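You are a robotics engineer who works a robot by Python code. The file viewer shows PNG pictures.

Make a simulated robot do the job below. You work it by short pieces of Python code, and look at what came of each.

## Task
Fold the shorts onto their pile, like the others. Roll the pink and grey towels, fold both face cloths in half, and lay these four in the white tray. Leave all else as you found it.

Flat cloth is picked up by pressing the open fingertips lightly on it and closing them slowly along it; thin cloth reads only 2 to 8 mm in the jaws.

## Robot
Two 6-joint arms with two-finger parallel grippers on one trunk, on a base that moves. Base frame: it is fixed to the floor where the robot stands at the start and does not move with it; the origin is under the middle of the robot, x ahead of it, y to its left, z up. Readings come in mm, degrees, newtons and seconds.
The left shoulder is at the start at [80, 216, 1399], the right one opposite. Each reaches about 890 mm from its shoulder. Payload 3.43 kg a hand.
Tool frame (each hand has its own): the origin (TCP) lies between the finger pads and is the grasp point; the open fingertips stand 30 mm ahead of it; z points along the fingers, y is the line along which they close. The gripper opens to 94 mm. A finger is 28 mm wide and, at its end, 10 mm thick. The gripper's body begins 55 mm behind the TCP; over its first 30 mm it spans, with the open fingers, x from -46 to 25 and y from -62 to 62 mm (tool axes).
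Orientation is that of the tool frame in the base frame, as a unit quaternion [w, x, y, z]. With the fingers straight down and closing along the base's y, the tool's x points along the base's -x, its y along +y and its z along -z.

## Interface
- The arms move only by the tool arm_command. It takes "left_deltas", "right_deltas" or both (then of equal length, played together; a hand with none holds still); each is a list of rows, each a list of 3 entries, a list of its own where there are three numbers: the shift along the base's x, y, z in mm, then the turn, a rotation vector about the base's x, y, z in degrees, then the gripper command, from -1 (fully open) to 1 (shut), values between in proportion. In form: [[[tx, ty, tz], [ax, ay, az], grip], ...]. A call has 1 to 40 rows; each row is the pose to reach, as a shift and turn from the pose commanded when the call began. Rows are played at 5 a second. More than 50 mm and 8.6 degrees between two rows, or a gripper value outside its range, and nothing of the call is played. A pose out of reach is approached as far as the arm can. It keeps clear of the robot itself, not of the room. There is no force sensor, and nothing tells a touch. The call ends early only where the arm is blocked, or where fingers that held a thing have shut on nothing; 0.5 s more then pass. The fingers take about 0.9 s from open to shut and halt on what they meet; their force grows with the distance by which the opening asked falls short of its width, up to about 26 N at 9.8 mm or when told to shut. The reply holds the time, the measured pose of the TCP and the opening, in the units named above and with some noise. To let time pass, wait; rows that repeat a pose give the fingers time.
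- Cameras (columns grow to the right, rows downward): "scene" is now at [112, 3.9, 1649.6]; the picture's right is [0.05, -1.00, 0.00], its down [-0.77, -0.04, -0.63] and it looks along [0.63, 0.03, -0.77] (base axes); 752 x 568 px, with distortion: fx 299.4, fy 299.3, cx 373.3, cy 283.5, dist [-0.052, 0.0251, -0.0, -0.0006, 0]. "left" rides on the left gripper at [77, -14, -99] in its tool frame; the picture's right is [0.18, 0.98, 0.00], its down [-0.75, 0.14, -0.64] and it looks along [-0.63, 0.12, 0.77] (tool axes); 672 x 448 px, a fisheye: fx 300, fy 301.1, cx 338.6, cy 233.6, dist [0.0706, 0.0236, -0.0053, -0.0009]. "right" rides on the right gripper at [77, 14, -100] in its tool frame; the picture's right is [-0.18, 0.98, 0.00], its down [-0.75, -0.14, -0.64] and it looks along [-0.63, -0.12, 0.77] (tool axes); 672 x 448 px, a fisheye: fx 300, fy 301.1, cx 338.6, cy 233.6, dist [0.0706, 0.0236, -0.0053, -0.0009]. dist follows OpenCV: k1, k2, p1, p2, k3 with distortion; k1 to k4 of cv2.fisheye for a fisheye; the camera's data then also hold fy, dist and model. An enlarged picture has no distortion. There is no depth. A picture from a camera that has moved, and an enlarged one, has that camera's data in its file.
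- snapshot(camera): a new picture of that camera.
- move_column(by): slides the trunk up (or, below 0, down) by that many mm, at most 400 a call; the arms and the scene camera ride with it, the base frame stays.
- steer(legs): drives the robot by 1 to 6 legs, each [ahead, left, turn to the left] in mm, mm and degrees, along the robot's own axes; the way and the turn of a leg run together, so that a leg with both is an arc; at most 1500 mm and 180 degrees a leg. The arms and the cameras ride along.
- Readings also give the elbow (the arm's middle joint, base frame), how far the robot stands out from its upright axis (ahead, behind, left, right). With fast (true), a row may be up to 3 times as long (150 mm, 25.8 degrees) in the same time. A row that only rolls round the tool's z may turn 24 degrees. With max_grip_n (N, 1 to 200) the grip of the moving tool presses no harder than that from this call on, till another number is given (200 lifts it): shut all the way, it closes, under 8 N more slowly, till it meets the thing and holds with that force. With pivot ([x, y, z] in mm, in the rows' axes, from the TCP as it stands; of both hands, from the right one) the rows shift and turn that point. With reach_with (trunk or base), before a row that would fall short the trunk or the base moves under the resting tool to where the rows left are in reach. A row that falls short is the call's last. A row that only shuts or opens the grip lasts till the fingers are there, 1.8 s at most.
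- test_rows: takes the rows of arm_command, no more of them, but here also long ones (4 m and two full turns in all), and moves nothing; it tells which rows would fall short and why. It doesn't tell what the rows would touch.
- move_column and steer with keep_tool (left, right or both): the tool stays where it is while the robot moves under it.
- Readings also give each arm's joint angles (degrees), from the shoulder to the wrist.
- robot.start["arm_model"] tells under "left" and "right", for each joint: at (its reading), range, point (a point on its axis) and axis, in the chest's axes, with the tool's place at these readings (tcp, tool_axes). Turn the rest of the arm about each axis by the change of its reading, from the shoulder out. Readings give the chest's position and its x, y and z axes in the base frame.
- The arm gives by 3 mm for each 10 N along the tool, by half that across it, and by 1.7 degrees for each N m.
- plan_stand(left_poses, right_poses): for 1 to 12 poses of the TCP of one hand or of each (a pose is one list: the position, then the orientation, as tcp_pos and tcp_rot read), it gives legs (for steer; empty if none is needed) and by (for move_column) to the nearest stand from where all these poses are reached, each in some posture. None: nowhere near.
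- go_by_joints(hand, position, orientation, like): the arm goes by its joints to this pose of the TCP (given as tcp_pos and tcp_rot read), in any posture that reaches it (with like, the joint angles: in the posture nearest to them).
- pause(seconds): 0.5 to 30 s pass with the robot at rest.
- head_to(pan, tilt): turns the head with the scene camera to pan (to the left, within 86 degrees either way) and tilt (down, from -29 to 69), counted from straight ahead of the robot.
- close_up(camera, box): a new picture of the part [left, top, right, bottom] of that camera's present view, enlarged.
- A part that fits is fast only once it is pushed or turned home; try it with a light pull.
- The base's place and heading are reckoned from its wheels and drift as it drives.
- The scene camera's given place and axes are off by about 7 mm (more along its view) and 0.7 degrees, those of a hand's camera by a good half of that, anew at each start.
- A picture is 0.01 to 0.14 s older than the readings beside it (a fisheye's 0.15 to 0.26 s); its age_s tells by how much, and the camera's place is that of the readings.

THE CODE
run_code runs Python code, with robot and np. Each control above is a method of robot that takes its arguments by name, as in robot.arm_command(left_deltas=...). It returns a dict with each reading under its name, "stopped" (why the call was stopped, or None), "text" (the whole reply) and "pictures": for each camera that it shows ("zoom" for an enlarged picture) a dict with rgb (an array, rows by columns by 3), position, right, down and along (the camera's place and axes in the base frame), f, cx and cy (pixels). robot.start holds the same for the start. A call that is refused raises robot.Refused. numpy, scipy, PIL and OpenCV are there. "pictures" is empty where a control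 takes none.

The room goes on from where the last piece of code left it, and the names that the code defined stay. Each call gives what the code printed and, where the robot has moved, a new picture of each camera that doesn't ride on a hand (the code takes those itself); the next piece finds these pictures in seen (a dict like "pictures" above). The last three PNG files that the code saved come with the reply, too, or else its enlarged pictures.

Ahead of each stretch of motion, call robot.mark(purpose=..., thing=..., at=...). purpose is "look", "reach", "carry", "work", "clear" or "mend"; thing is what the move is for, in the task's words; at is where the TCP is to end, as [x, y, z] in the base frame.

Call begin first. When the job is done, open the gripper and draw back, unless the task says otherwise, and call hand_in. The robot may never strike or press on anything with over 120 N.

Request:
begin()

```text
The code runs in /workdir/runs/start0.
clock: 0.0
left_tcp_pos: [466.9, 407.9, 944.4]
left_tcp_rot: [-0.001, 0.0, 1.0, 0.0]
left_gripper_width: 93.9
left_joint angles: [26.4, 14.4, 0.0, 99.1, -0.1, -113.6, -26.4]
left_elbow: [193.0, 272.0, 1057.0]
right_tcp_pos: [586.5, -49.6, 971.0]
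right_tcp_rot: [0.0, 0.0, 1.0, 0.0]
right_gripper_width: 93.9
right_joint angles: [-18.1, 31.4, 0.0, 77.5, 0.0, -108.9, 18.1]
right_elbow: [289.0, -147.0, 1109.0]
trunk travel left (down, up): [-730.0, 110.0]
robot x, y, heading: [3.1, 0.6, 0.0]
stands out: [640.0, 330.0, 470.0, 300.0]
chest position: [0.4, 0.1, 1398.4]
chest axes: [[1.0, 0.0, -0.0002], [0.0, 1.0, -0.0001], [0.0002, 0.0001, 1.0]]
head pan, tilt: [2.6, 50.6]
at 0 s; pictures: scene
```

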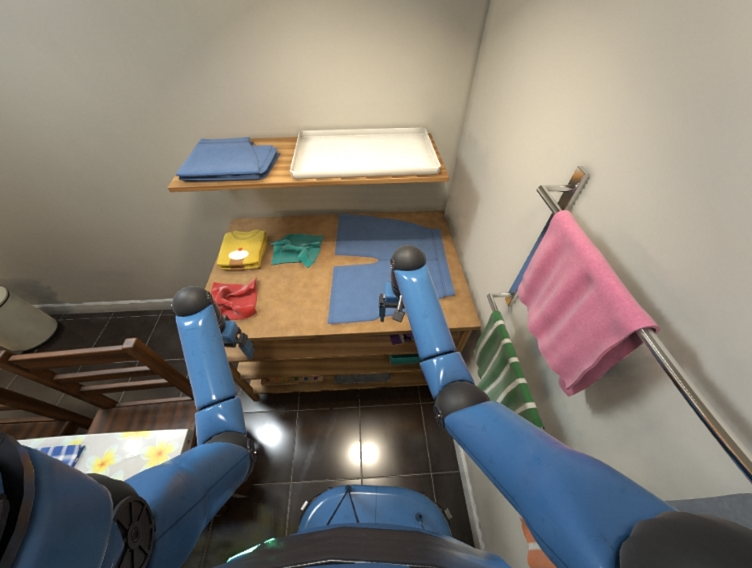

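```python
import json
print({k:(v if k not in('pictures','text') else None) for k,v in robot.start.items()})
p=robot.start['pictures']['scene']
print({k:v for k,v in p.items() if k!='rgb'})
from PIL import Image
for i,b in enumerate([[150,100,470,230],[190,190,500,400],[460,140,752,568]]):
    r=robot.close_up(camera='scene',box=b)
    z=r['pictures']['zoom']; print({k:v for k,v in z.items() if k!='rgb'}, z['rgb'].shape)
    Image.fromarray(z['rgb']).save(f'z{i}.png')
```

```text
{'stopped': None, 'text': None, 'clock': 0.0, 'left_tcp_pos': [466.9, 407.9, 944.4], 'left_tcp_rot': [-0.001, 0.0, 1.0, 0.0], 'left_gripper_width': 93.9, 'left_joint angles': [26.4, 14.4, 0.0, 99.1, -0.1, -113.6, -26.4], 'left_elbow': [193.0, 272.0, 1057.0], 'right_tcp_pos': [586.5, -49.6, 971.0], 'right_tcp_rot': [0.0, 0.0, 1.0, 0.0], 'right_gripper_width': 93.9, 'right_joint angles': [-18.1, 31.4, 0.0, 77.5, 0.0, -108.9, 18.1], 'right_elbow': [289.0, -147.0, 1109.0], 'trunk travel left (down, up)': [-730.0, 110.0], 'robot x, y, heading': [3.1, 0.6, 0.0], 'stands out': [640.0, 330.0, 470.0, 300.0], 'chest position': [0.4, 0.1, 1398.4], 'chest axes': [[1.0, 0.0, -0.0002], [0.0, 1.0, -0.0001], [0.0002, 0.0001, 1.0]], 'head pan, tilt': [2.6, 50.6], 'pictures': None, 'arm_model': {'left': {'at': [26.41, 14.41, 0.0, 99.14, -0.06, -113.6, -26.41], 'range': [[-107.0, 107.0], [-66.0, 124.0], [0.0, 0.0], [2.0, 147.0], [-164.0, 164.0], [-115.0, 115.0], [-172.0, 172.0]], 'point': [[79.6, 215.5, 102.1], [79.7, 215.5, 0.2], [103.9, 227.6, -105.1], [192.6, 271.6, -341.6], [289.3, 319.6, -334.9], [466.6, 407.6, -248.5], [466.5, 407.7, -318.5]], 'axis': [[-0.0002, -0.0001, 1.0], [0.4447, -0.8957, 0.0], [0.0, 0.0, 0.0], [0.4447, -0.8957, 0.0], [-0.821, -0.4076, -0.3998], [0.4451, -0.8955, -0.0009], [0.001, -0.0005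, 1.0]], 'slides': [False, False, False, False, False, False, False], 'tcp': [466.4, 407.7, -453.5], 'tool_axes': [[-1.0, -0.0003, 0.001], [-0.0003, 1.0, 0.0005], [-0.001, 0.0005, -1.0]]}, 'right': {'at': [-18.14, 31.39, 0.0, 77.51, 0.0, -108.91, 18.14], 'range': [[-107.0, 107.0], [-66.0, 124.0], [0.0, 0.0], [2.0, 147.0], [-164.0, 164.0], [-115.0, 115.0], [-172.0, 172.0]], 'point': [[79.6, -215.7, 102.1], [79.7, -215.7, 0.2], [133.5, -198.1, -92.6], [289.2, -147.1, -289.8], [391.9, -113.4, -291.9], [586.0, -49.8, -221.9], [586.0, -49.8, -291.9]], 'axis': [[0.0002, 0.0001, -1.0], [0.3114, -0.9503, 0.0], [0.0, 0.0, 0.0], [0.3114, -0.9503, 0.0], [0.899, 0.2946, 0.3242], [0.3114, -0.9503, 0.0], [0.0002, 0.0001, -1.0]], 'slides': [False, False, False, False, False, False, False], 'tcp': [586.1, -49.8, -426.9], 'tool_axes': [[-1.0, -0.0001, -0.0002], [-0.0001, 1.0, 0.0001], [0.0002, 0.0001, -1.0]]}}}
{'position': array([ 112. ,    3.9, 1649.6]), 'right': array([ 4.52e-02, -9.99e-01,  1.00e-04]), 'down': array([-0.7718, -0.035 , -0.6349]), 'along': array([ 0.6343,  0.0286, -0.7726]), 'f': 299.4, 'cx': 373.3, 'cy': 283.5, 'fy': 299.3, 'dist': array([-0.052 ,  0.0251, -0.    , -0.0006,  0.    ]), 'model': 'radial', 'age_s': 0.125}
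{'position': array([ 112. ,    3.9, 1649.6]), 'right': array([ 4.52e-02, -9.99e-01,  1.00e-04]), 'down': array([-0.7718, -0.035 , -0.6349]), 'along': array([ 0.6343,  0.0286, -0.7726]), 'f': 686.8, 'cx': 525.3, 'cy': 561.3, 'age_s': 0.125} (567, 752, 3)
{'position': array([ 112. ,    3.9, 1649.6]), 'right': array([ 4.52e-02, -9.99e-01,  1.00e-04]), 'down': array([-0.7718, -0.035 , -0.6349]), 'along': array([ 0.6343,  0.0286, -0.7726]), 'f': 713.1, 'cx': 445.2, 'cy': 255.3, 'age_s': 0.125} (567, 752, 3)
{'position': array([ 112. ,    3.9, 1649.6]), 'right': array([ 4.52e-02, -9.99e-01,  1.00e-04]), 'down': array([-0.7718, -0.035 , -0.6349]), 'along': array([ 0.6343,  0.0286, -0.7726]), 'f': 385.9, 'cx': 246.8, 'cy': 190.0, 'age_s': 0.125} (567, 752, 3)
at 0 s; pictures: z0.png, z1.png, z2.png
```

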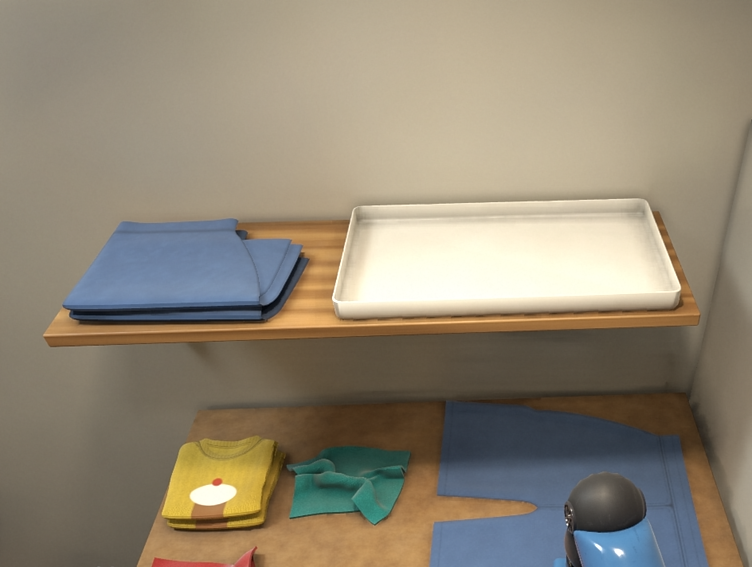

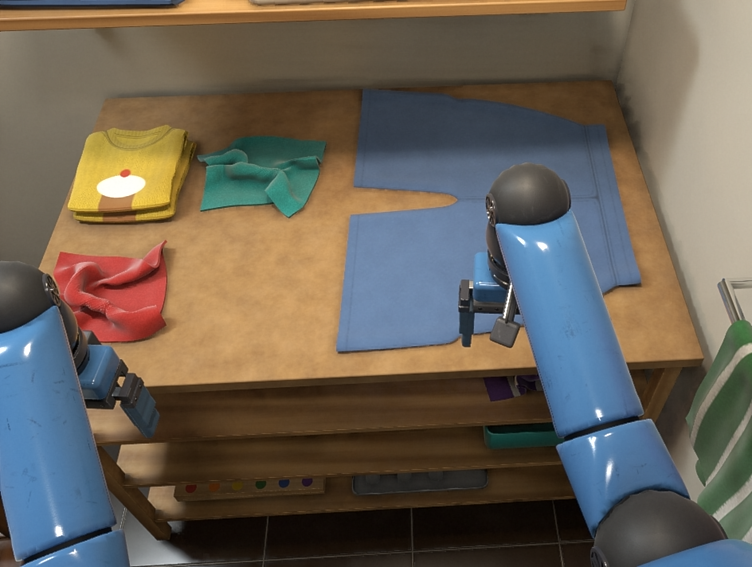

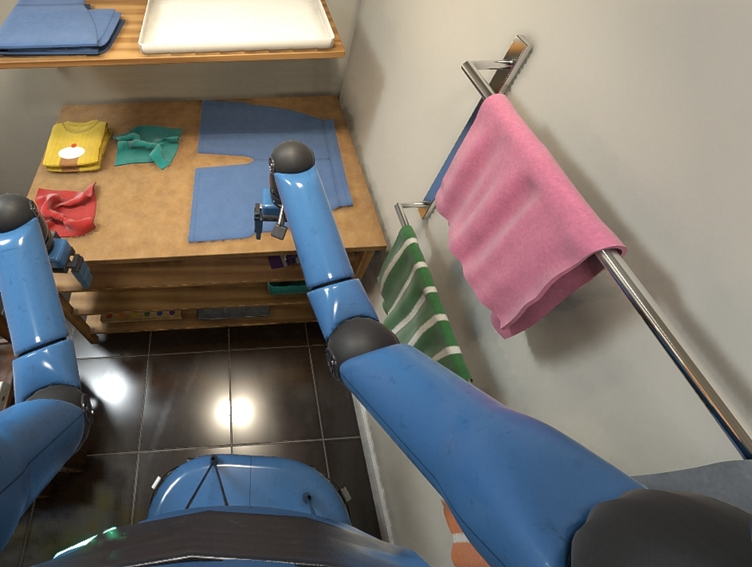

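```python
for i,b in enumerate([[165,115,295,205],[320,200,470,340],[195,215,335,330]]):
    r=robot.close_up(camera='scene',box=b)
    z=r['pictures']['zoom']; print({k:v for k,v in z.items() if k!='rgb'}, z['rgb'].shape)
    Image.fromarray(z['rgb']).save(f'z{i}.png')
    globals()[f'Z0_{i}']=z
S0=robot.start['pictures']['scene']
```

```text
{'position': array([ 112. ,    3.9, 1649.6]), 'right': array([ 4.52e-02, -9.99e-01,  1.00e-04]), 'down': array([-0.7718, -0.035 , -0.6349]), 'along': array([ 0.6343,  0.0286, -0.7726]), 'f': 1671.0, 'cx': 1191.6, 'cy': 986.3, 'age_s': 0.125} (567, 752, 3)
{'position': array([ 112. ,    3.9, 1649.6]), 'right': array([ 4.52e-02, -9.99e-01,  1.00e-04]), 'down': array([-0.7718, -0.035 , -0.6349]), 'along': array([ 0.6343,  0.0286, -0.7726]), 'f': 1202.6, 'cx': 287.4, 'cy': 338.4, 'age_s': 0.125} (567, 752, 3)
{'position': array([ 112. ,    3.9, 1649.6]), 'right': array([ 4.52e-02, -9.99e-01,  1.00e-04]), 'down': array([-0.7718, -0.035 , -0.6349]), 'along': array([ 0.6343,  0.0286, -0.7726]), 'f': 1452.8, 'cx': 908.7, 'cy': 337.9, 'age_s': 0.125} (567, 752, 3)
at 0 s; pictures: z0.png, z1.png, z2.png
```

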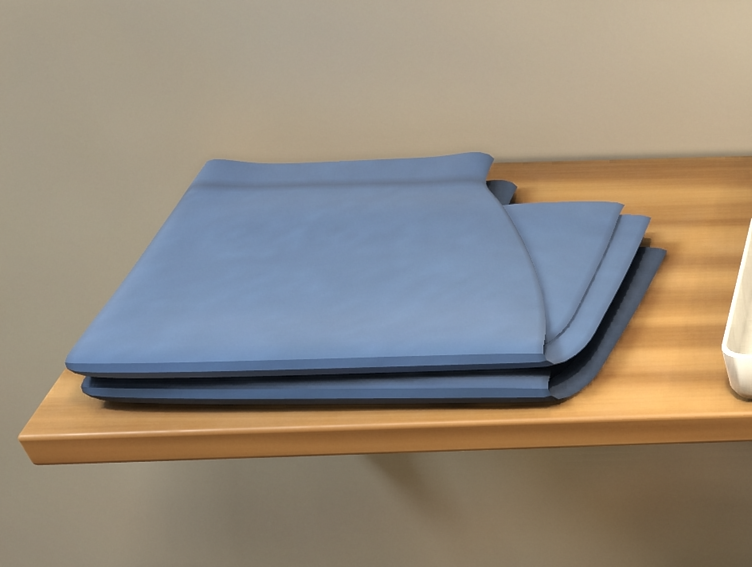

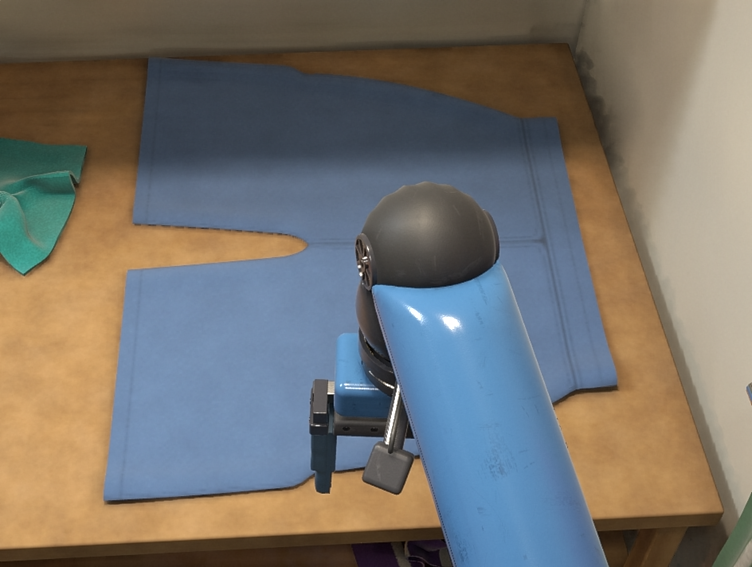

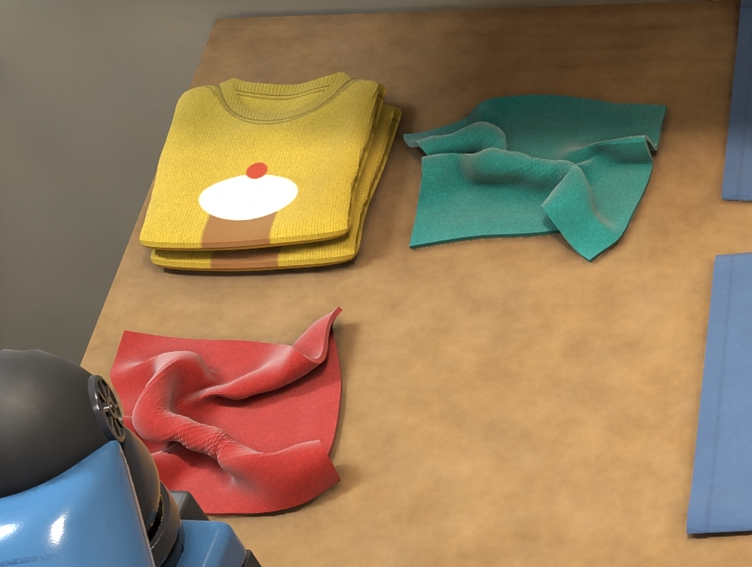

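```python
L0=robot.snapshot(camera='left')['pictures']['left']
R0=robot.snapshot(camera='right')['pictures']['right']
Image.fromarray(L0['rgb']).save('l.png');Image.fromarray(R0['rgb']).save('r.png')
for z in (L0,R0): print({k:v for k,v in z.items() if k!='rgb'})
```

```text
{'position': array([ 391.3,  393.5, 1044.5]), 'right': array([-1.847e-01,  9.828e-01, -4.000e-04]), 'down': array([0.7544, 0.1419, 0.6409]), 'along': array([ 0.6299,  0.1182, -0.7677]), 'f': 300.0, 'cx': 338.6, 'cy': 233.6, 'fy': 301.1, 'dist': array([ 0.0706,  0.0236, -0.0053, -0.0009]), 'model': 'fisheye', 'age_s': 0.16}
{'position': array([ 509.3,  -35.4, 1069.5]), 'right': array([ 0.1838,  0.9829, -0.0011]), 'down': array([ 0.7537, -0.1402,  0.642 ]), 'along': array([ 0.6309, -0.1187, -0.7667]), 'f': 300.0, 'cx': 338.6, 'cy': 233.6, 'fy': 301.1, 'dist': array([ 0.0706,  0.0236, -0.0053, -0.0009]), 'model': 'fisheye', 'age_s': 0.198}
at 0 s; pictures: l.png, r.png
```

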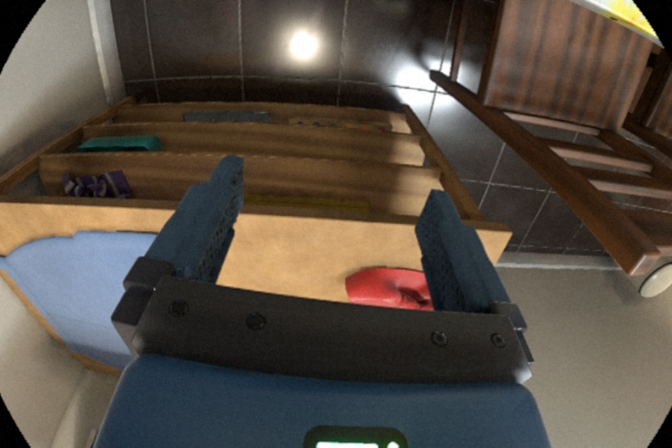

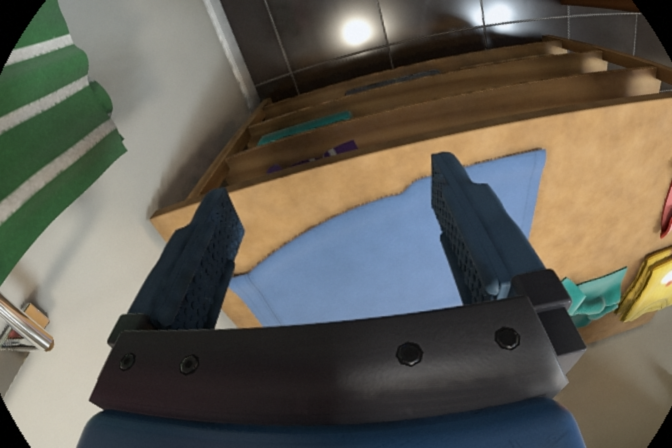

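```python
robot.mark(purpose='look',thing='pink and grey towels',at=[586.5,-49.6,971])
r=robot.head_to(pan=-80,tilt=35)
print(r['text'])
```

```text
clock: 2.0
left_tcp_pos: [466.8, 407.9, 944.4]
left_tcp_rot: [-0.001, 0.0, 1.0, 0.0]
left_gripper_width: 93.9
left_joint angles: [26.4, 14.4, 0.0, 99.1, -0.1, -113.6, -26.4]
left_elbow: [193.0, 272.0, 1057.0]
right_tcp_pos: [586.5, -49.6, 971.0]
right_tcp_rot: [0.0, 0.0, 1.0, 0.0]
right_gripper_width: 93.9
right_joint angles: [-18.1, 31.4, 0.0, 77.5, 0.0, -108.9, 18.1]
right_elbow: [289.0, -147.0, 1109.0]
trunk travel left (down, up): [-730.0, 110.0]
robot x, y, heading: [3.1, 0.6, 0.0]
stands out: [640.0, 330.0, 470.0, 300.0]
chest position: [0.4, 0.1, 1398.4]
chest axes: [[1.0, 0.0, -0.0002], [0.0, 1.0, -0.0001], [0.0002, 0.0001, 1.0]]
head pan, tilt: [-80.0, 35.0]
at 2 s; pictures: scene
```

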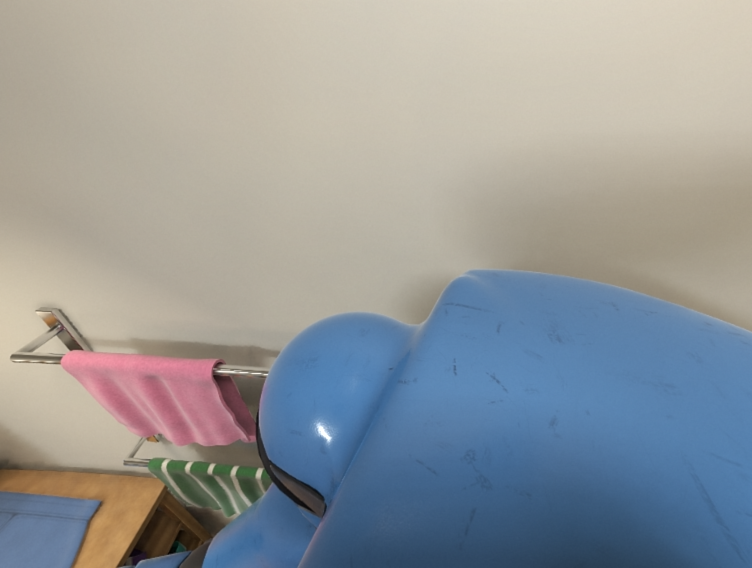

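```python
S1=seen['scene']
print({k:v for k,v in S1.items() if k!='rgb'})
lib='''
import numpy as np, cv2
from PIL import Image, ImageDraw
from scipy.spatial.transform import Rotation as Rot
def Rm(c): return np.stack([np.array(c['right'],float),np.array(c['down'],float),np.array(c['along'],float)],1)
def Km(c): return np.array([[c['f'],0,c['cx']],[0,c.get('fy',c['f']),c['cy']],[0,0,1.]])
def ray(c,u,v):
    p=np.array([[[u,v]]],float)
    m=c.get('model')
    if m=='fisheye':
        xd=(u-c['cx'])/c['f']; yd=(v-c['cy'])/c['fy']; td=np.hypot(xd,yd); k=c['dist']; t=td
        for _ in range(30):
            t=t-(t*(1+k[0]*t**2+k[1]*t**4+k[2]*t**6+k[3]*t**8)-td)/(1+3*k[0]*t**2+5*k[1]*t**4+7*k[2]*t**6+9*k[3]*t**8)
        d=np.array([xd/max(td,1e-9)*np.sin(t),yd/max(td,1e-9)*np.sin(t),np.cos(t)])
    elif m=='radial':
        n=cv2.undistortPointsIter(p,Km(c),np.array(c['dist'],float),None,None,(3,50,1e-9))[0,0]; d=np.array([n[0],n[1],1])
    else: d=np.array([(u-c['cx'])/c['f'],(v-c['cy'])/c.get('fy',c['f']),1])
    d=Rm(c)@d; return d/np.linalg.norm(d)
def onz(c,u,v,z,ax=2):
    d=ray(c,u,v); o=np.array(c['position'],float); return o+d*(z-o[ax])/d[ax]
def proj(c,P):
    P=np.atleast_2d(np.array(P,float)); q=(P-np.array(c['position']))@Rm(c); m=c.get('model')
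    if m=='fisheye':
        r=np.hypot(q[:,0],q[:,1]); t=np.arctan2(r,q[:,2]); k=c['dist']; td=t*(1+k[0]*t**2+k[1]*t**4+k[2]*t**6+k[3]*t**8)
        x=q[:,0]/np.maximum(r,1e-9)*td; y=q[:,1]/np.maximum(r,1e-9)*td
    else:
        x=q[:,0]/q[:,2]; y=q[:,1]/q[:,2]
        if m=='radial':
            k=c['dist']; r2=x*x+y*y; s=1+k[0]*r2+k[1]*r2**2+k[4]*r2**3
            x,y=x*s+2*k[2]*x*y+k[3]*(r2+2*x*x), y*s+k[2]*(r2+2*y*y)+2*k[3]*x*y
    return np.stack([x*c['f']+c['cx'],y*c.get('fy',c['f'])+c['cy']],1)
def tri(*obs):
    A=np.zeros((3,3));b=np.zeros(3);L=[]
    for c,u,v in obs:
        d=ray(c,u,v);o=np.array(c['position'],float);M=np.eye(3)-np.outer(d,d);A+=M;b+=M@o;L.append((M,o))
    p=np.linalg.solve(A,b); return p.round(1),[round(float(np.linalg.norm(M@(p-o))),1) for M,o in L]
def ortho(c,z,x0,x1,y0,y1,s=1.0,grid=50):
    # top view: up=+x, left=+y
    xs=np.arange(x1,x0,-1/s); ys=np.arange(y1,y0,-1/s)
    X,Y=np.meshgrid(xs,ys,indexing='ij'); P=np.stack([X.ravel(),Y.ravel(),np.full(X.size,z)],1)
    uv=proj(c,P).reshape(X.shape+(2,)).astype(np.float32)
    im=cv2.remap(c['rgb'],uv[...,0],uv[...,1],cv2.INTER_CUBIC)
    im=np.ascontiguousarray(im)
    if grid:
        ov=im.copy()
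        for x in np.arange(np.ceil(x0/grid)*grid,x1,grid):
            r=int(round((x1-x)*s)); cv2.line(ov,(0,r),(im.shape[1],r),(255,255,255),1)
        for y in np.arange(np.ceil(y0/grid)*grid,y1,grid):
            q=int(round((y1-y)*s)); cv2.line(ov,(q,0),(q,im.shape[0]),(255,255,255),1)
        im=cv2.addWeighted(im,0.75,ov,0.25,0)
        for x in np.arange(np.ceil(x0/grid)*grid,x1,grid):
            cv2.putText(im,str(int(x)),(2,int((x1-x)*s)-2),0,0.38,(255,255,0),1)
        for y in np.arange(np.ceil(y0/grid)*grid,y1,grid):
            cv2.putText(im,str(int(y)),(int((y1-y)*s)+2,11),0,0.38,(255,255,0),1)
    return im
def save(n,a):
    Image.fromarray(a['rgb'] if isinstance(a,dict) else a).save(n+'.png')
'''
open('lib.py','w').write(lib); exec(lib)
np.set_printoptions(suppress=True,precision=1)
def zoom(cam,box):
    return robot.close_up(camera=cam,box=[int(b) for b in box])['pictures']['zoom']
ZR=zoom('right',[400,100,620,250]); save('zr',ZR)
ZR2=zoom('right',[120,170,320,320]); save('zr2',ZR2)
ZL=zoom('left',[380,170,560,320]); save('zl',ZL)
```

```text
{'position': array([  46.9,  -93.1, 1673.7]), 'right': array([-9.847e-01, -1.740e-01,  2.000e-04]), 'down': array([-0.1   ,  0.5646, -0.8193]), 'along': array([ 0.1424, -0.8068, -0.5734]), 'f': 299.4, 'cx': 373.3, 'cy': 283.5, 'fy': 299.3, 'dist': array([-0.052 ,  0.0251, -0.    , -0.0006,  0.    ]), 'model': 'radial', 'age_s': 0.115}
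at 2 s; pictures: zr.png, zr2.png, zl.png
```

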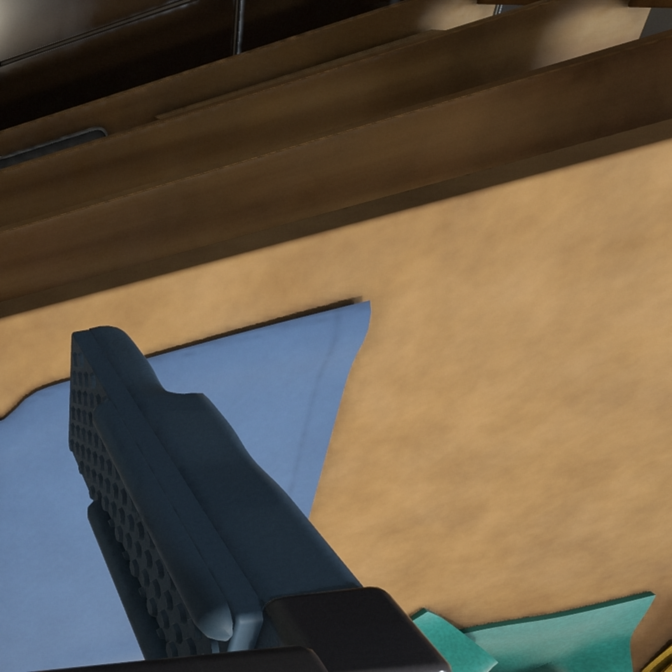

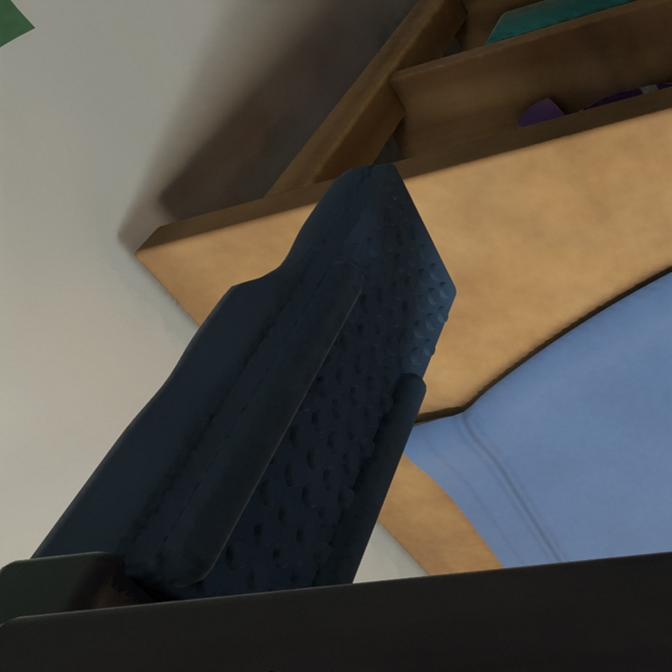

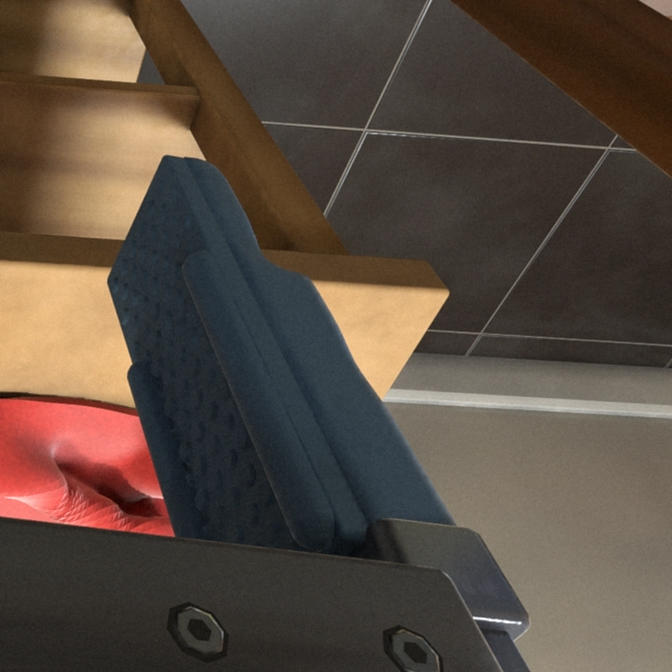

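```python
print('shorts hem corner',tri((Z0_1,104,499),(ZR,370,302)))
print('table corner R',tri((Z0_1,722,512),(ZR2,136,251)))
print('green cloth corner',tri((Z0_2,410,246),(ZR,655,594)))
print('green cloth corner2',tri((Z0_2,591,259),(ZR,424,609)))
print('table corner R s1',tri((Z0_1,722,512),(ZR2,136,251),(S1,166,484)))
print('waist notch',tri((Z0_1,577,389),(ZR2,464,412)))
for z in (730,750,770): print(z,onz(ZL,449,291,z))
```

```text
shorts hem corner (array([669.1, 189.5, 757.1]), [9.7, 9.7])
table corner R (array([ 683.4, -349.9,  749.7]), [8.4, 8.4])
green cloth corner (array([928. , 452.4, 768.5]), [10.5, 10.5])
green cloth corner2 (array([916.8, 297.9, 769.9]), [9.0, 9.0])
table corner R s1 (array([ 672.4, -336.5,  763. ]), [9.1, 11.3, 8.2])
waist notch (array([ 787.5, -225.3,  780.7]), [8.4, 8.4])
730 [599.9 696.  730. ]
750 [586.7 676.7 750. ]
770 [573.4 657.5 770. ]
at 2 s; pictures: none, as the robot has not moved
```

```python
save('o',ortho(S0,755,550,1350,-450,750,s=1.0))
for n,(u,v) in dict(shelfFL=(168,188),shelfFR=(448,175),shelfBR=(431,132),tableBR=(443,211),tableBL=(234,218),tableFR=(480,326)).items():
    print(n,[onz(S0,u,v,z).round() for z in (755,1100,1150,1200)])
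print('rail end',tri((S0,540,189),(S1,12,358)))
print('pink far top',tri((S0,565,211),(S1,70,351)))
print('pink near top',tri((S0,657,328),(S1,221,361)))
print('bracket',tri((S0,583,167),(S1,47,308)))
print('low rail end',tri((S0,489,295),(S1,124,462)))
```

```text
shelfFL [array([1463., 1173.,  755.]), array([ 942.,  722., 1100.]), array([ 866.,  657., 1150.]), array([ 791.,  592., 1200.])]
shelfFR [array([1649., -344.,  755.]), array([1056., -210., 1100.]), array([ 970., -191., 1150.]), array([ 885., -171., 1200.])]
shelfBR [array([2193., -294.,  755.]), array([1390., -179., 1100.]), array([1274., -163., 1150.]), array([1158., -146., 1200.])]
tableBR [array([1318., -281.,  755.]), array([ 853., -171., 1100.]), array([ 786., -155., 1150.]), array([ 718., -139., 1200.])]
tableBL [array([1222.,  721.,  755.]), array([ 794.,  444., 1100.]), array([ 732.,  404., 1150.]), array([ 670.,  364., 1200.])]
tableFR [array([ 672., -343.,  755.]), array([ 456., -210., 1100.]), array([ 425., -190., 1150.]), array([ 393., -171., 1200.])]
rail end (array([ 607.2, -283.2, 1341.7]), [1.7, 1.7])
pink far top (array([ 549.9, -311.4, 1335.9]), [1.4, 1.4])
pink near top (array([ 310.4, -333.2, 1341.1]), [0.3, 0.3])
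bracket (array([ 650.4, -369.4, 1361.1]), [1.5, 1.5])
low rail end (array([ 602. , -281.1, 1024.2]), [1.6, 1.6])
at 2 s; pictures: o.png
```

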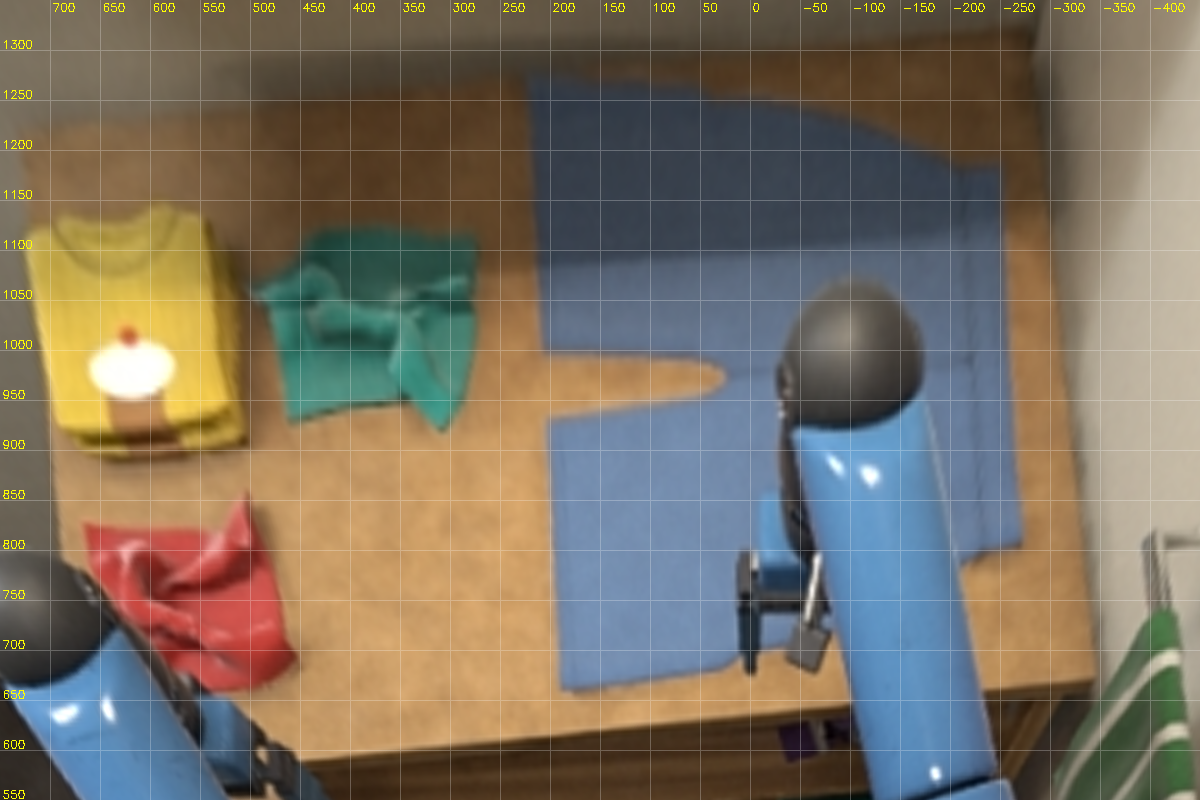

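```python
print('chair foot',onz(L0,436,76,0))
print('chair top',tri((S0,136,340),(L0,655,262)))
for z in (720,750,780): print('dining corner',onz(S0,188,429,z),onz(S0,184,455,z),onz(S0,18,440,z))
print('grey',onz(S0,665,501,1335),onz(S0,750,494,1335), onz(S0,750,470,1330))
print('base front',onz(S0,375,486,250),onz(S0,300,515,250),onz(S0,450,515,250))
print('skirting',onz(S0,478,548,0),onz(S0,455,440,0))
ZA=zoom('scene',[0,270,300,568]);save('a',ZA)
ZB=zoom('scene',[200,380,500,568]);save('b',ZB)
save('c',ortho(S0,0,-200,1500,-600,1500,s=0.5,grid=100))
```

```text
chair foot [506.5 750.5   0. ]
chair top (array([475.1, 680. , 921.6]), [1.4, 1.4])
dining corner [301.5 553.3 720. ] [235.2 535.4 720. ] [ 255.2 1018.6  720. ]
dining corner [295.4 535.6 750. ] [231.2 518.2 750. ] [250.6 985.8 750. ]
dining corner [289.3 517.8 780. ] [227.2 501.1 780. ] [245.9 953.1 780. ]
grey [ 138.8 -247.2 1335. ] [ 150.2 -320.  1335. ] [ 168.8 -339.7 1330. ]
base front [230.2   2.  250. ] [124.7 279.2 250. ] [ 149.6 -283.4  250. ]
skirting [  50.2 -439.8    0. ] [ 464.  -393.2    0. ]
at 2 s; pictures: a.png, b.png, c.png
```

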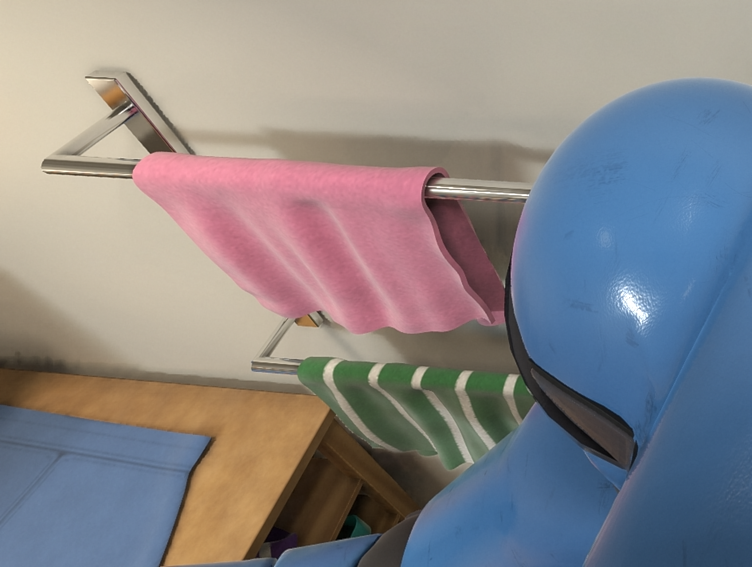

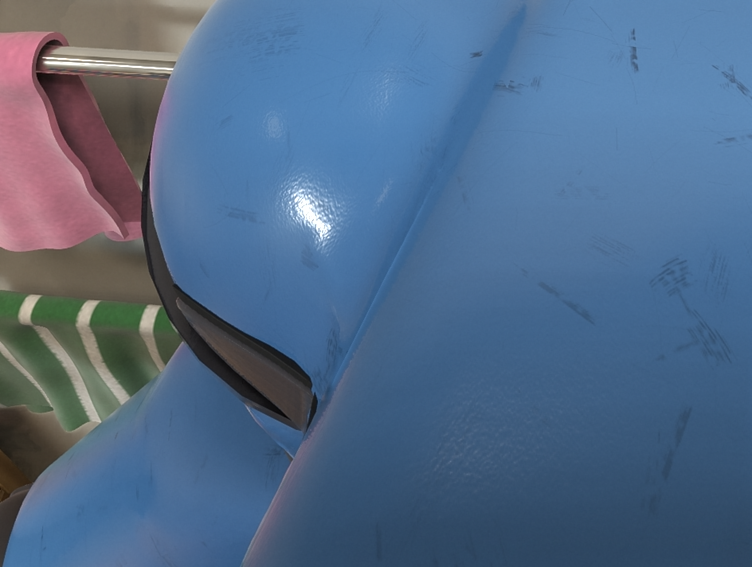

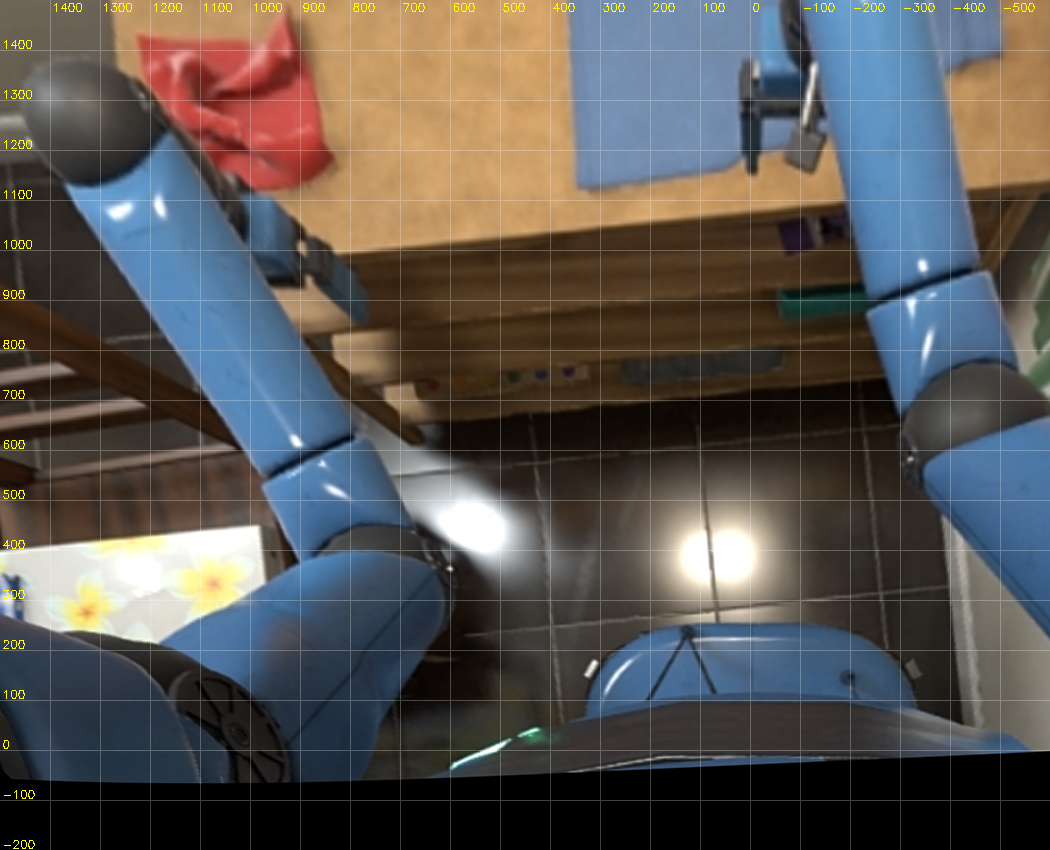

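```python
robot.mark(purpose='look',thing='shorts',at=[586.5,-49.6,971])
r=robot.head_to(pan=8,tilt=48)
S2=r['pictures']['scene']
ZA=zoom('scene',[370,290,450,350]);save('a',ZA)
ZB=zoom('scene',[220,320,300,380]);save('b',ZB)
ZC=zoom('scene',[250,390,490,540]);save('c',ZC)
```

```text
Traceback (most recent call last):
  File "code9", line 4, in <module>
    S2=r['pictures']['scene']
       ~~~~~~~~~~~~~^^^^^^^^^
KeyError: 'scene'
at 4 s; pictures: scene
```

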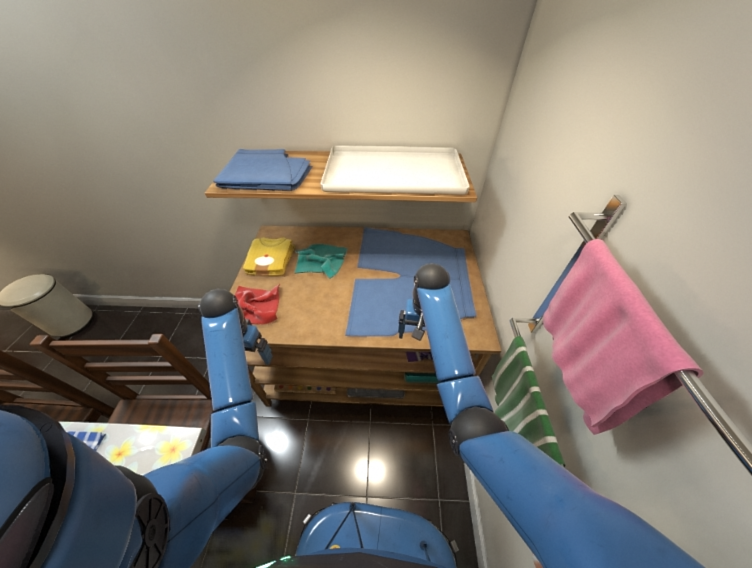

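```python
S2=seen['scene']
ZA=zoom('scene',[370,290,450,350]);save('a',ZA)
ZB=zoom('scene',[225,320,305,380]);save('b',ZB)
ZC=zoom('scene',[250,380,490,530]);save('c',ZC)
```

```text
at 4 s; pictures: a.png, b.png, c.png
```

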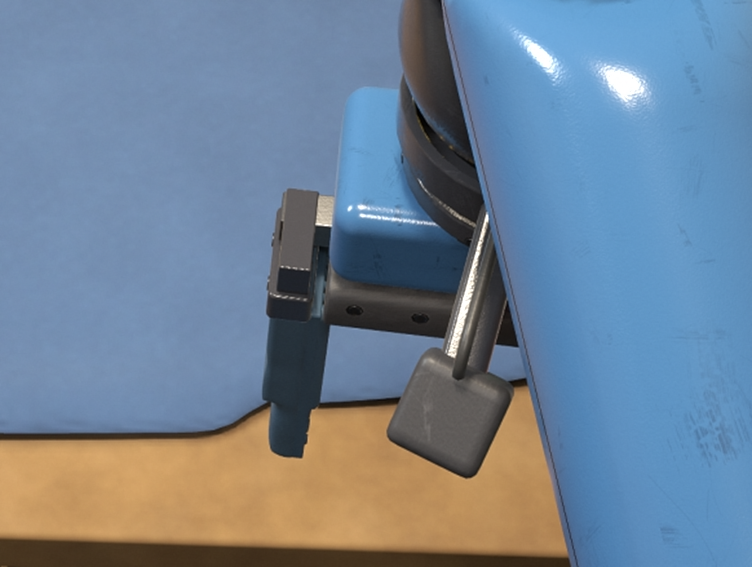

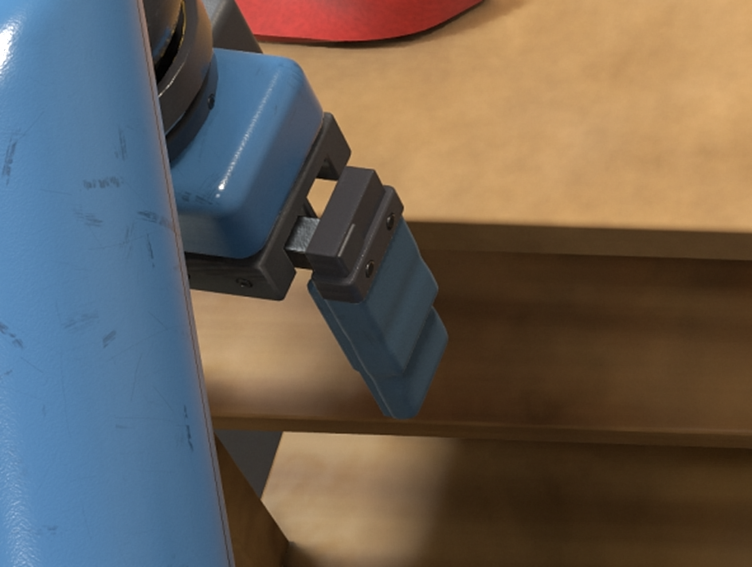

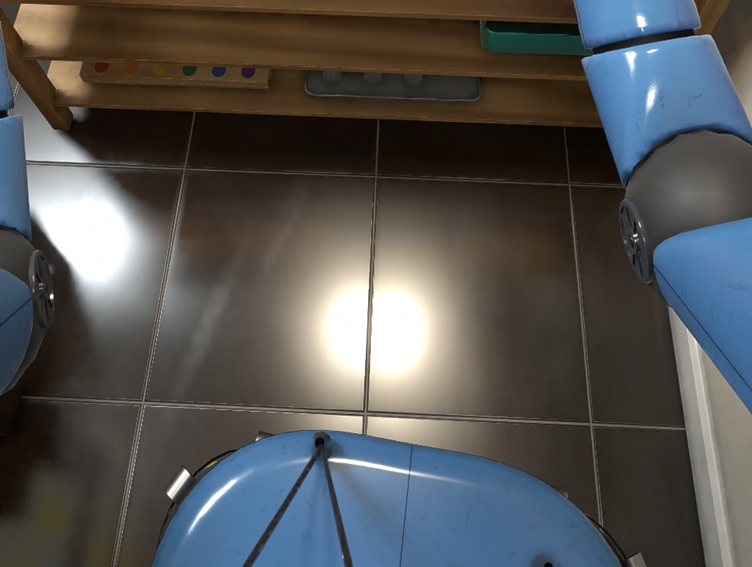

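```python
ZLf=zoom('left',[90,0,450,240]);save('a',ZLf)
ZRf=zoom('right',[230,0,590,200]);save('b',ZRf)
ZD=zoom('scene',[330,215,510,365]);save('c',ZD)
```

```text
at 4 s; pictures: a.png, b.png, c.png
```

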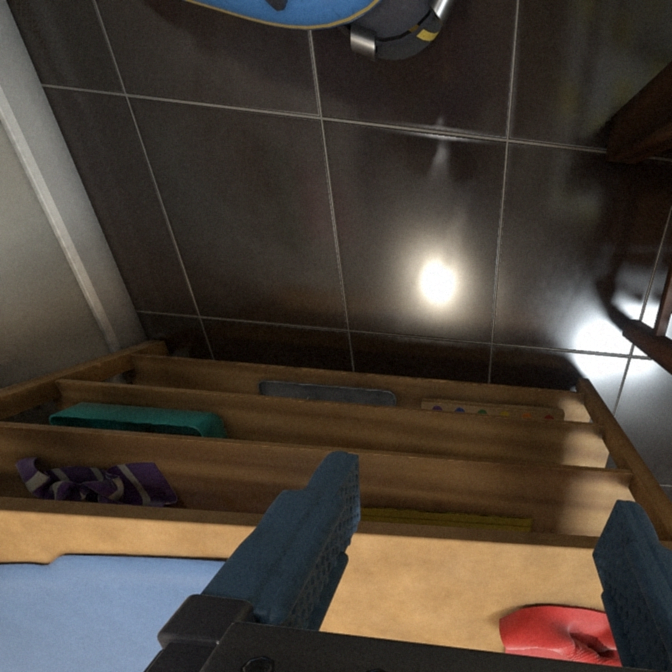

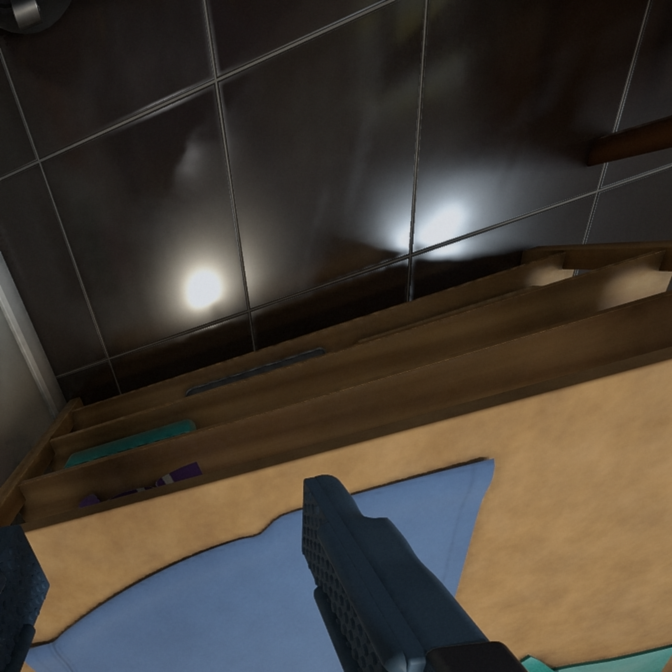

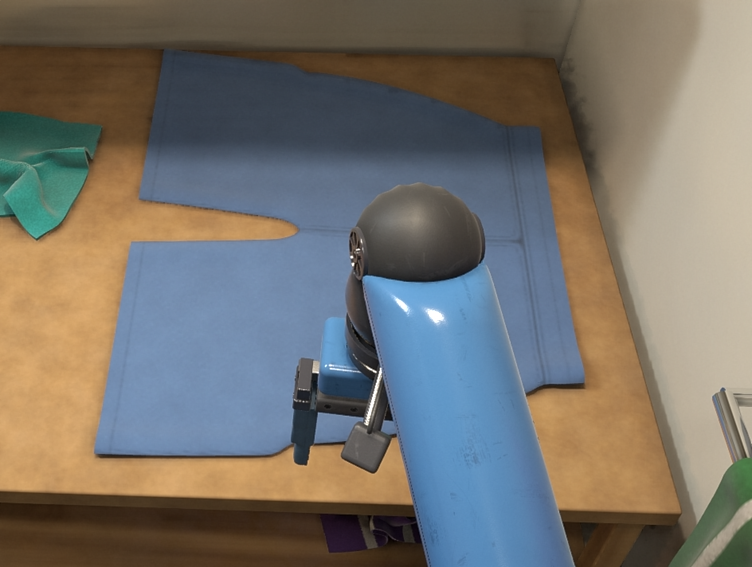

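```python
from scipy.optimize import least_squares
def fixc(c,p):
    c=dict(c); R=Rm(c); U,_,V=np.linalg.svd(R); R=U@V
    R2=R@Rot.from_rotvec(np.radians(p[:3])).as_matrix()
    c['position']=np.array(c['position'],float)+R@p[3:6]; c['right'],c['down'],c['along']=R2[:,0],R2[:,1],R2[:,2]
    return c
def q2R(q): return Rot.from_quat([q[1],q[2],q[3],q[0]]).as_matrix()
st=robot.start
def tp(r,h,p): return np.array(r[h+'_tcp_pos'])+q2R(r[h+'_tcp_rot'])@np.array(p,float)
# re-take the two fingertip zooms (ZA, ZB still hold them)
ZC_=ZC
PTS={ # name: (constraint, obs)
'A':('z0',[('s',ZC,365,413),('l',ZLf,321,117),('r',ZRf,217,80)]),
'B':('z0',[('s',ZC,591,424),('l',ZLf,126,95),('r',ZRf,39,161)]),
'C':('z0',[('s',ZC,143,403),('l',ZLf,507,140)]),
'D':('z0',[('s',ZC,376,176),('l',ZLf,348,330),('r',ZRf,249,311)]),
'E':('z0',[('s',ZC,570,184),('l',ZLf,200,317),('r',ZRf,109,358)]),
'F':('z0',[('s',ZC,185,169),('l',ZLf,492,343),('r',ZRf,411,255)]),
'G':('z0',[('l',ZLf,630,356),('r',ZRf,599,190)]),
'hem':(None,[('s',ZD,95,453),('s',Z0_1,104,499),('r',ZR,370,302),('r',ZRf,494,460)]),
'tcR':(None,[('s',ZD,681,513),('s',Z0_1,722,512),('r',ZR2,136,251),('s',S1,166,484)]),
'g1':(None,[('s',Z0_2,410,246),('r',ZR,655,594)]),
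'g2':(None,[('s',Z0_2,591,259),('s',ZD,37,238),('r',ZR,424,609)]),
'rail':(None,[('s',S0,540,189),('s',S1,12,358),('s',S2,572,215)]),
}
KN=[('s',ZA,302,457,tp(st,'right',[14,47,30])),
('s',ZB,390,417,tp(st,'left',[14,-47,30])),('s',ZB,448,338,tp(st,'left',[-14,-56,29])),
('l',ZL,165,156,tp(st,'left',[14,47,30])),('l',ZL,108,282,tp(st,'left',[-14,47,30])),
('l',ZLf,357,456,tp(st,'left',[14,-47,30])),('l',ZLf,360,522,tp(st,'left',[-14,-47,30])),
('r',ZR,72,332,tp(st,'right',[14,47,30])),('r',ZR,70,448,tp(st,'right',[-14,47,30])),
('r',ZR2,395,165,tp(st,'right',[14,-47,30])),('r',ZR2,456,291,tp(st,'right',[-14,-47,30]))]
def BA(PTS,KN,verbose=True):
    names=list(PTS); x0=[np.zeros(18)]+[tri(*[(c,u,v) for _,c,u,v in PTS[n][1]])[0] for n in names]
    idx={'s':0,'l':6,'r':12}
    def res(x,show=False):
        out=[x[0:3]/0.5,x[3:6]/5,x[6:9]/0.3,x[9:12]/3,x[12:15]/0.3,x[15:18]/3]
        for i,n in enumerate(names):
            P=x[18+3*i:21+3*i]; con,obs=PTS[n]; e=[]
            if con=='z0': out.append([P[2]/0.5])
            for k,c,u,v in obs:
                d=proj(fixc(c,x[idx[k]:idx[k]+6]),P)[0]-[u,v]; dist=np.linalg.norm(P-c['position'])
                out.append(d/np.hypot(1.0,c['f']*0.7/dist)); e.append(d.round(1).tolist())
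            if show: print(n,P.round(1),e)
        for k,c,u,v,P in KN:
            d=proj(fixc(c,x[idx[k]:idx[k]+6]),P)[0]-[u,v]; dist=np.linalg.norm(P-c['position'])
            out.append(d/np.hypot(1.0,c['f']*1.0/dist))
            if show: print(k,(d*dist/c['f']).round(1),'mm')
        return np.concatenate(out)
    s=least_squares(res,np.concatenate(x0),loss='soft_l1')
    if verbose: res(s.x,True)
    return {'scene':s.x[:6],'left':s.x[6:12],'right':s.x[12:18]},{n:s.x[18+3*i:21+3*i] for i,n in enumerate(names)}
CAL,PP=BA(PTS,KN)
np.set_printoptions(precision=2);print(CAL);np.set_printoptions(precision=1)
```

```text
A [298.   73.4   0. ] [[0.4, 0.2], [0.3, 0.7], [-0.1, -0.5]]
B [ 332.9 -256.7   -0. ] [[0.1, -0.4], [-0.6, -0.2], [0.9, -0.2]]
C [263.5 402.5  -0. ] [[0.2, -0.3], [0.3, -0.3]]
D [628.9 106.8   0. ] [[0.4, 0.4], [0.3, 0.6], [0.2, -0.2]]
E [ 663.2 -222.8   -0. ] [[-0.5, 0.4], [-0.4, -0.1], [0.1, 0.8]]
F [593.5 437.3   0. ] [[-0.2, 0.1], [-0.1, 0.4], [-0.2, -0.1]]
G [558.5 768.    0. ] [[0.5, -0.1], [-0.2, 0.1]]
hem [682.8 198.4 743.9] [[-0.0, -0.8], [0.0, 0.2], [-0.0, 0.2], [-0.1, -0.7]]
tcR [ 696.4 -348.5  741.4] [[-0.6, 0.3], [-0.0, 0.4], [-0.0, 0.4], [-0.1, -1.6]]
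g1 [959.9 479.5 744.1] [[0.1, -0.3], [0.0, -0.2]]
g2 [955.3 322.3 739.6] [[-0.5, 0.4], [0.2, 0.1], [-0.1, 0.4]]
rail [ 650.6 -298.3 1328.4] [[-0.2, -0.9], [0.4, 0.8], [0.3, -0.3]]
s [3.3 0. ] mm
s [-2.   0.4] mm
s [-0.2 -0.8] mm
l [ 0.2 -0.4] mm
l [-0.4  0.4] mm
l [ 0.4 -0.4] mm
l [-0.1 -0.3] mm
r [-0.2 -0.1] mm
r [-0.4 -0.5] mm
r [ 0.1 -0.4] mm
r [1.1 0.8] mm
{'scene': array([ 0.51, -0.11, -0.07, -3.79, -5.84, -2.25]), 'left': array([-0.28, -0.03, -0.03,  1.83, -6.21, -1.42]), 'right': array([ 0.13,  0.05, -0.31,  4.3 , -4.73, 11.17])}
at 4 s; pictures: none, as the robot has not moved
```

```python
ANG=6.0
RT=Rot.from_euler('z',ANG,degrees=True).as_matrix()   # T -> base
def toB(p): return RT@np.array(p,float)
def toT(p): return RT.T@np.array(p,float)
def CT(c,name):
    c=fixc(c,CAL[name])
    for k in ('position','right','down','along'): c[k]=RT.T@c[k]
    return c
def snap(name): return CT(robot.snapshot(camera=name)['pictures'][name],name)
def zoomT(name,box): return CT(zoom(name,box),name)
ZT=741
zd=CT(ZD,'scene'); s2=CT(S2,'scene'); s0=CT(S0,'scene')
for n,(u,v) in dict(nearhem=(95,453),nearinner=(132,242),farinner=(139,198),farhem=(164,49),crotch=(298,230),waistnear=(584,384),waistfar=(540,128),waistmid=(521,241),tableBR=(553,58),tableFR=(681,513),notch=(291,443),notch0=(272,454)).items():
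    print(n,onz(zd,u,v,745 if 'table' not in n else 741))
save('o',ortho(s2,743,600,1400,-500,700,s=1.0))
ZS=zoomT('scene',[195,135,335,215]);save('a',ZS)
ZS2=zoomT('scene',[310,130,490,215]);save('b',ZS2)
print(onz(CT(ZL,'left'),449,291,741))
```

```text
nearhem [698.2 125.7 745. ]
nearinner [976.7 112.  745. ]
farinner [1047.5  109.4  745. ]
farhem [1333.2   97.   745. ]
crotch [1002.5  -75.   745. ]
waistnear [ 797.8 -357.8  745. ]
waistfar [1190.2 -379.3  745. ]
waistmid [ 994.8 -325.5  745. ]
tableBR [1338.4 -422.2  741. ]
tableFR [ 656.7 -420.2  741. ]
notch [716.6 -62.  745. ]
notch0 [703.5 -43.6 745. ]
[655.3 619.3 741. ]
at 4 s; pictures: o.png, a.png, b.png
```

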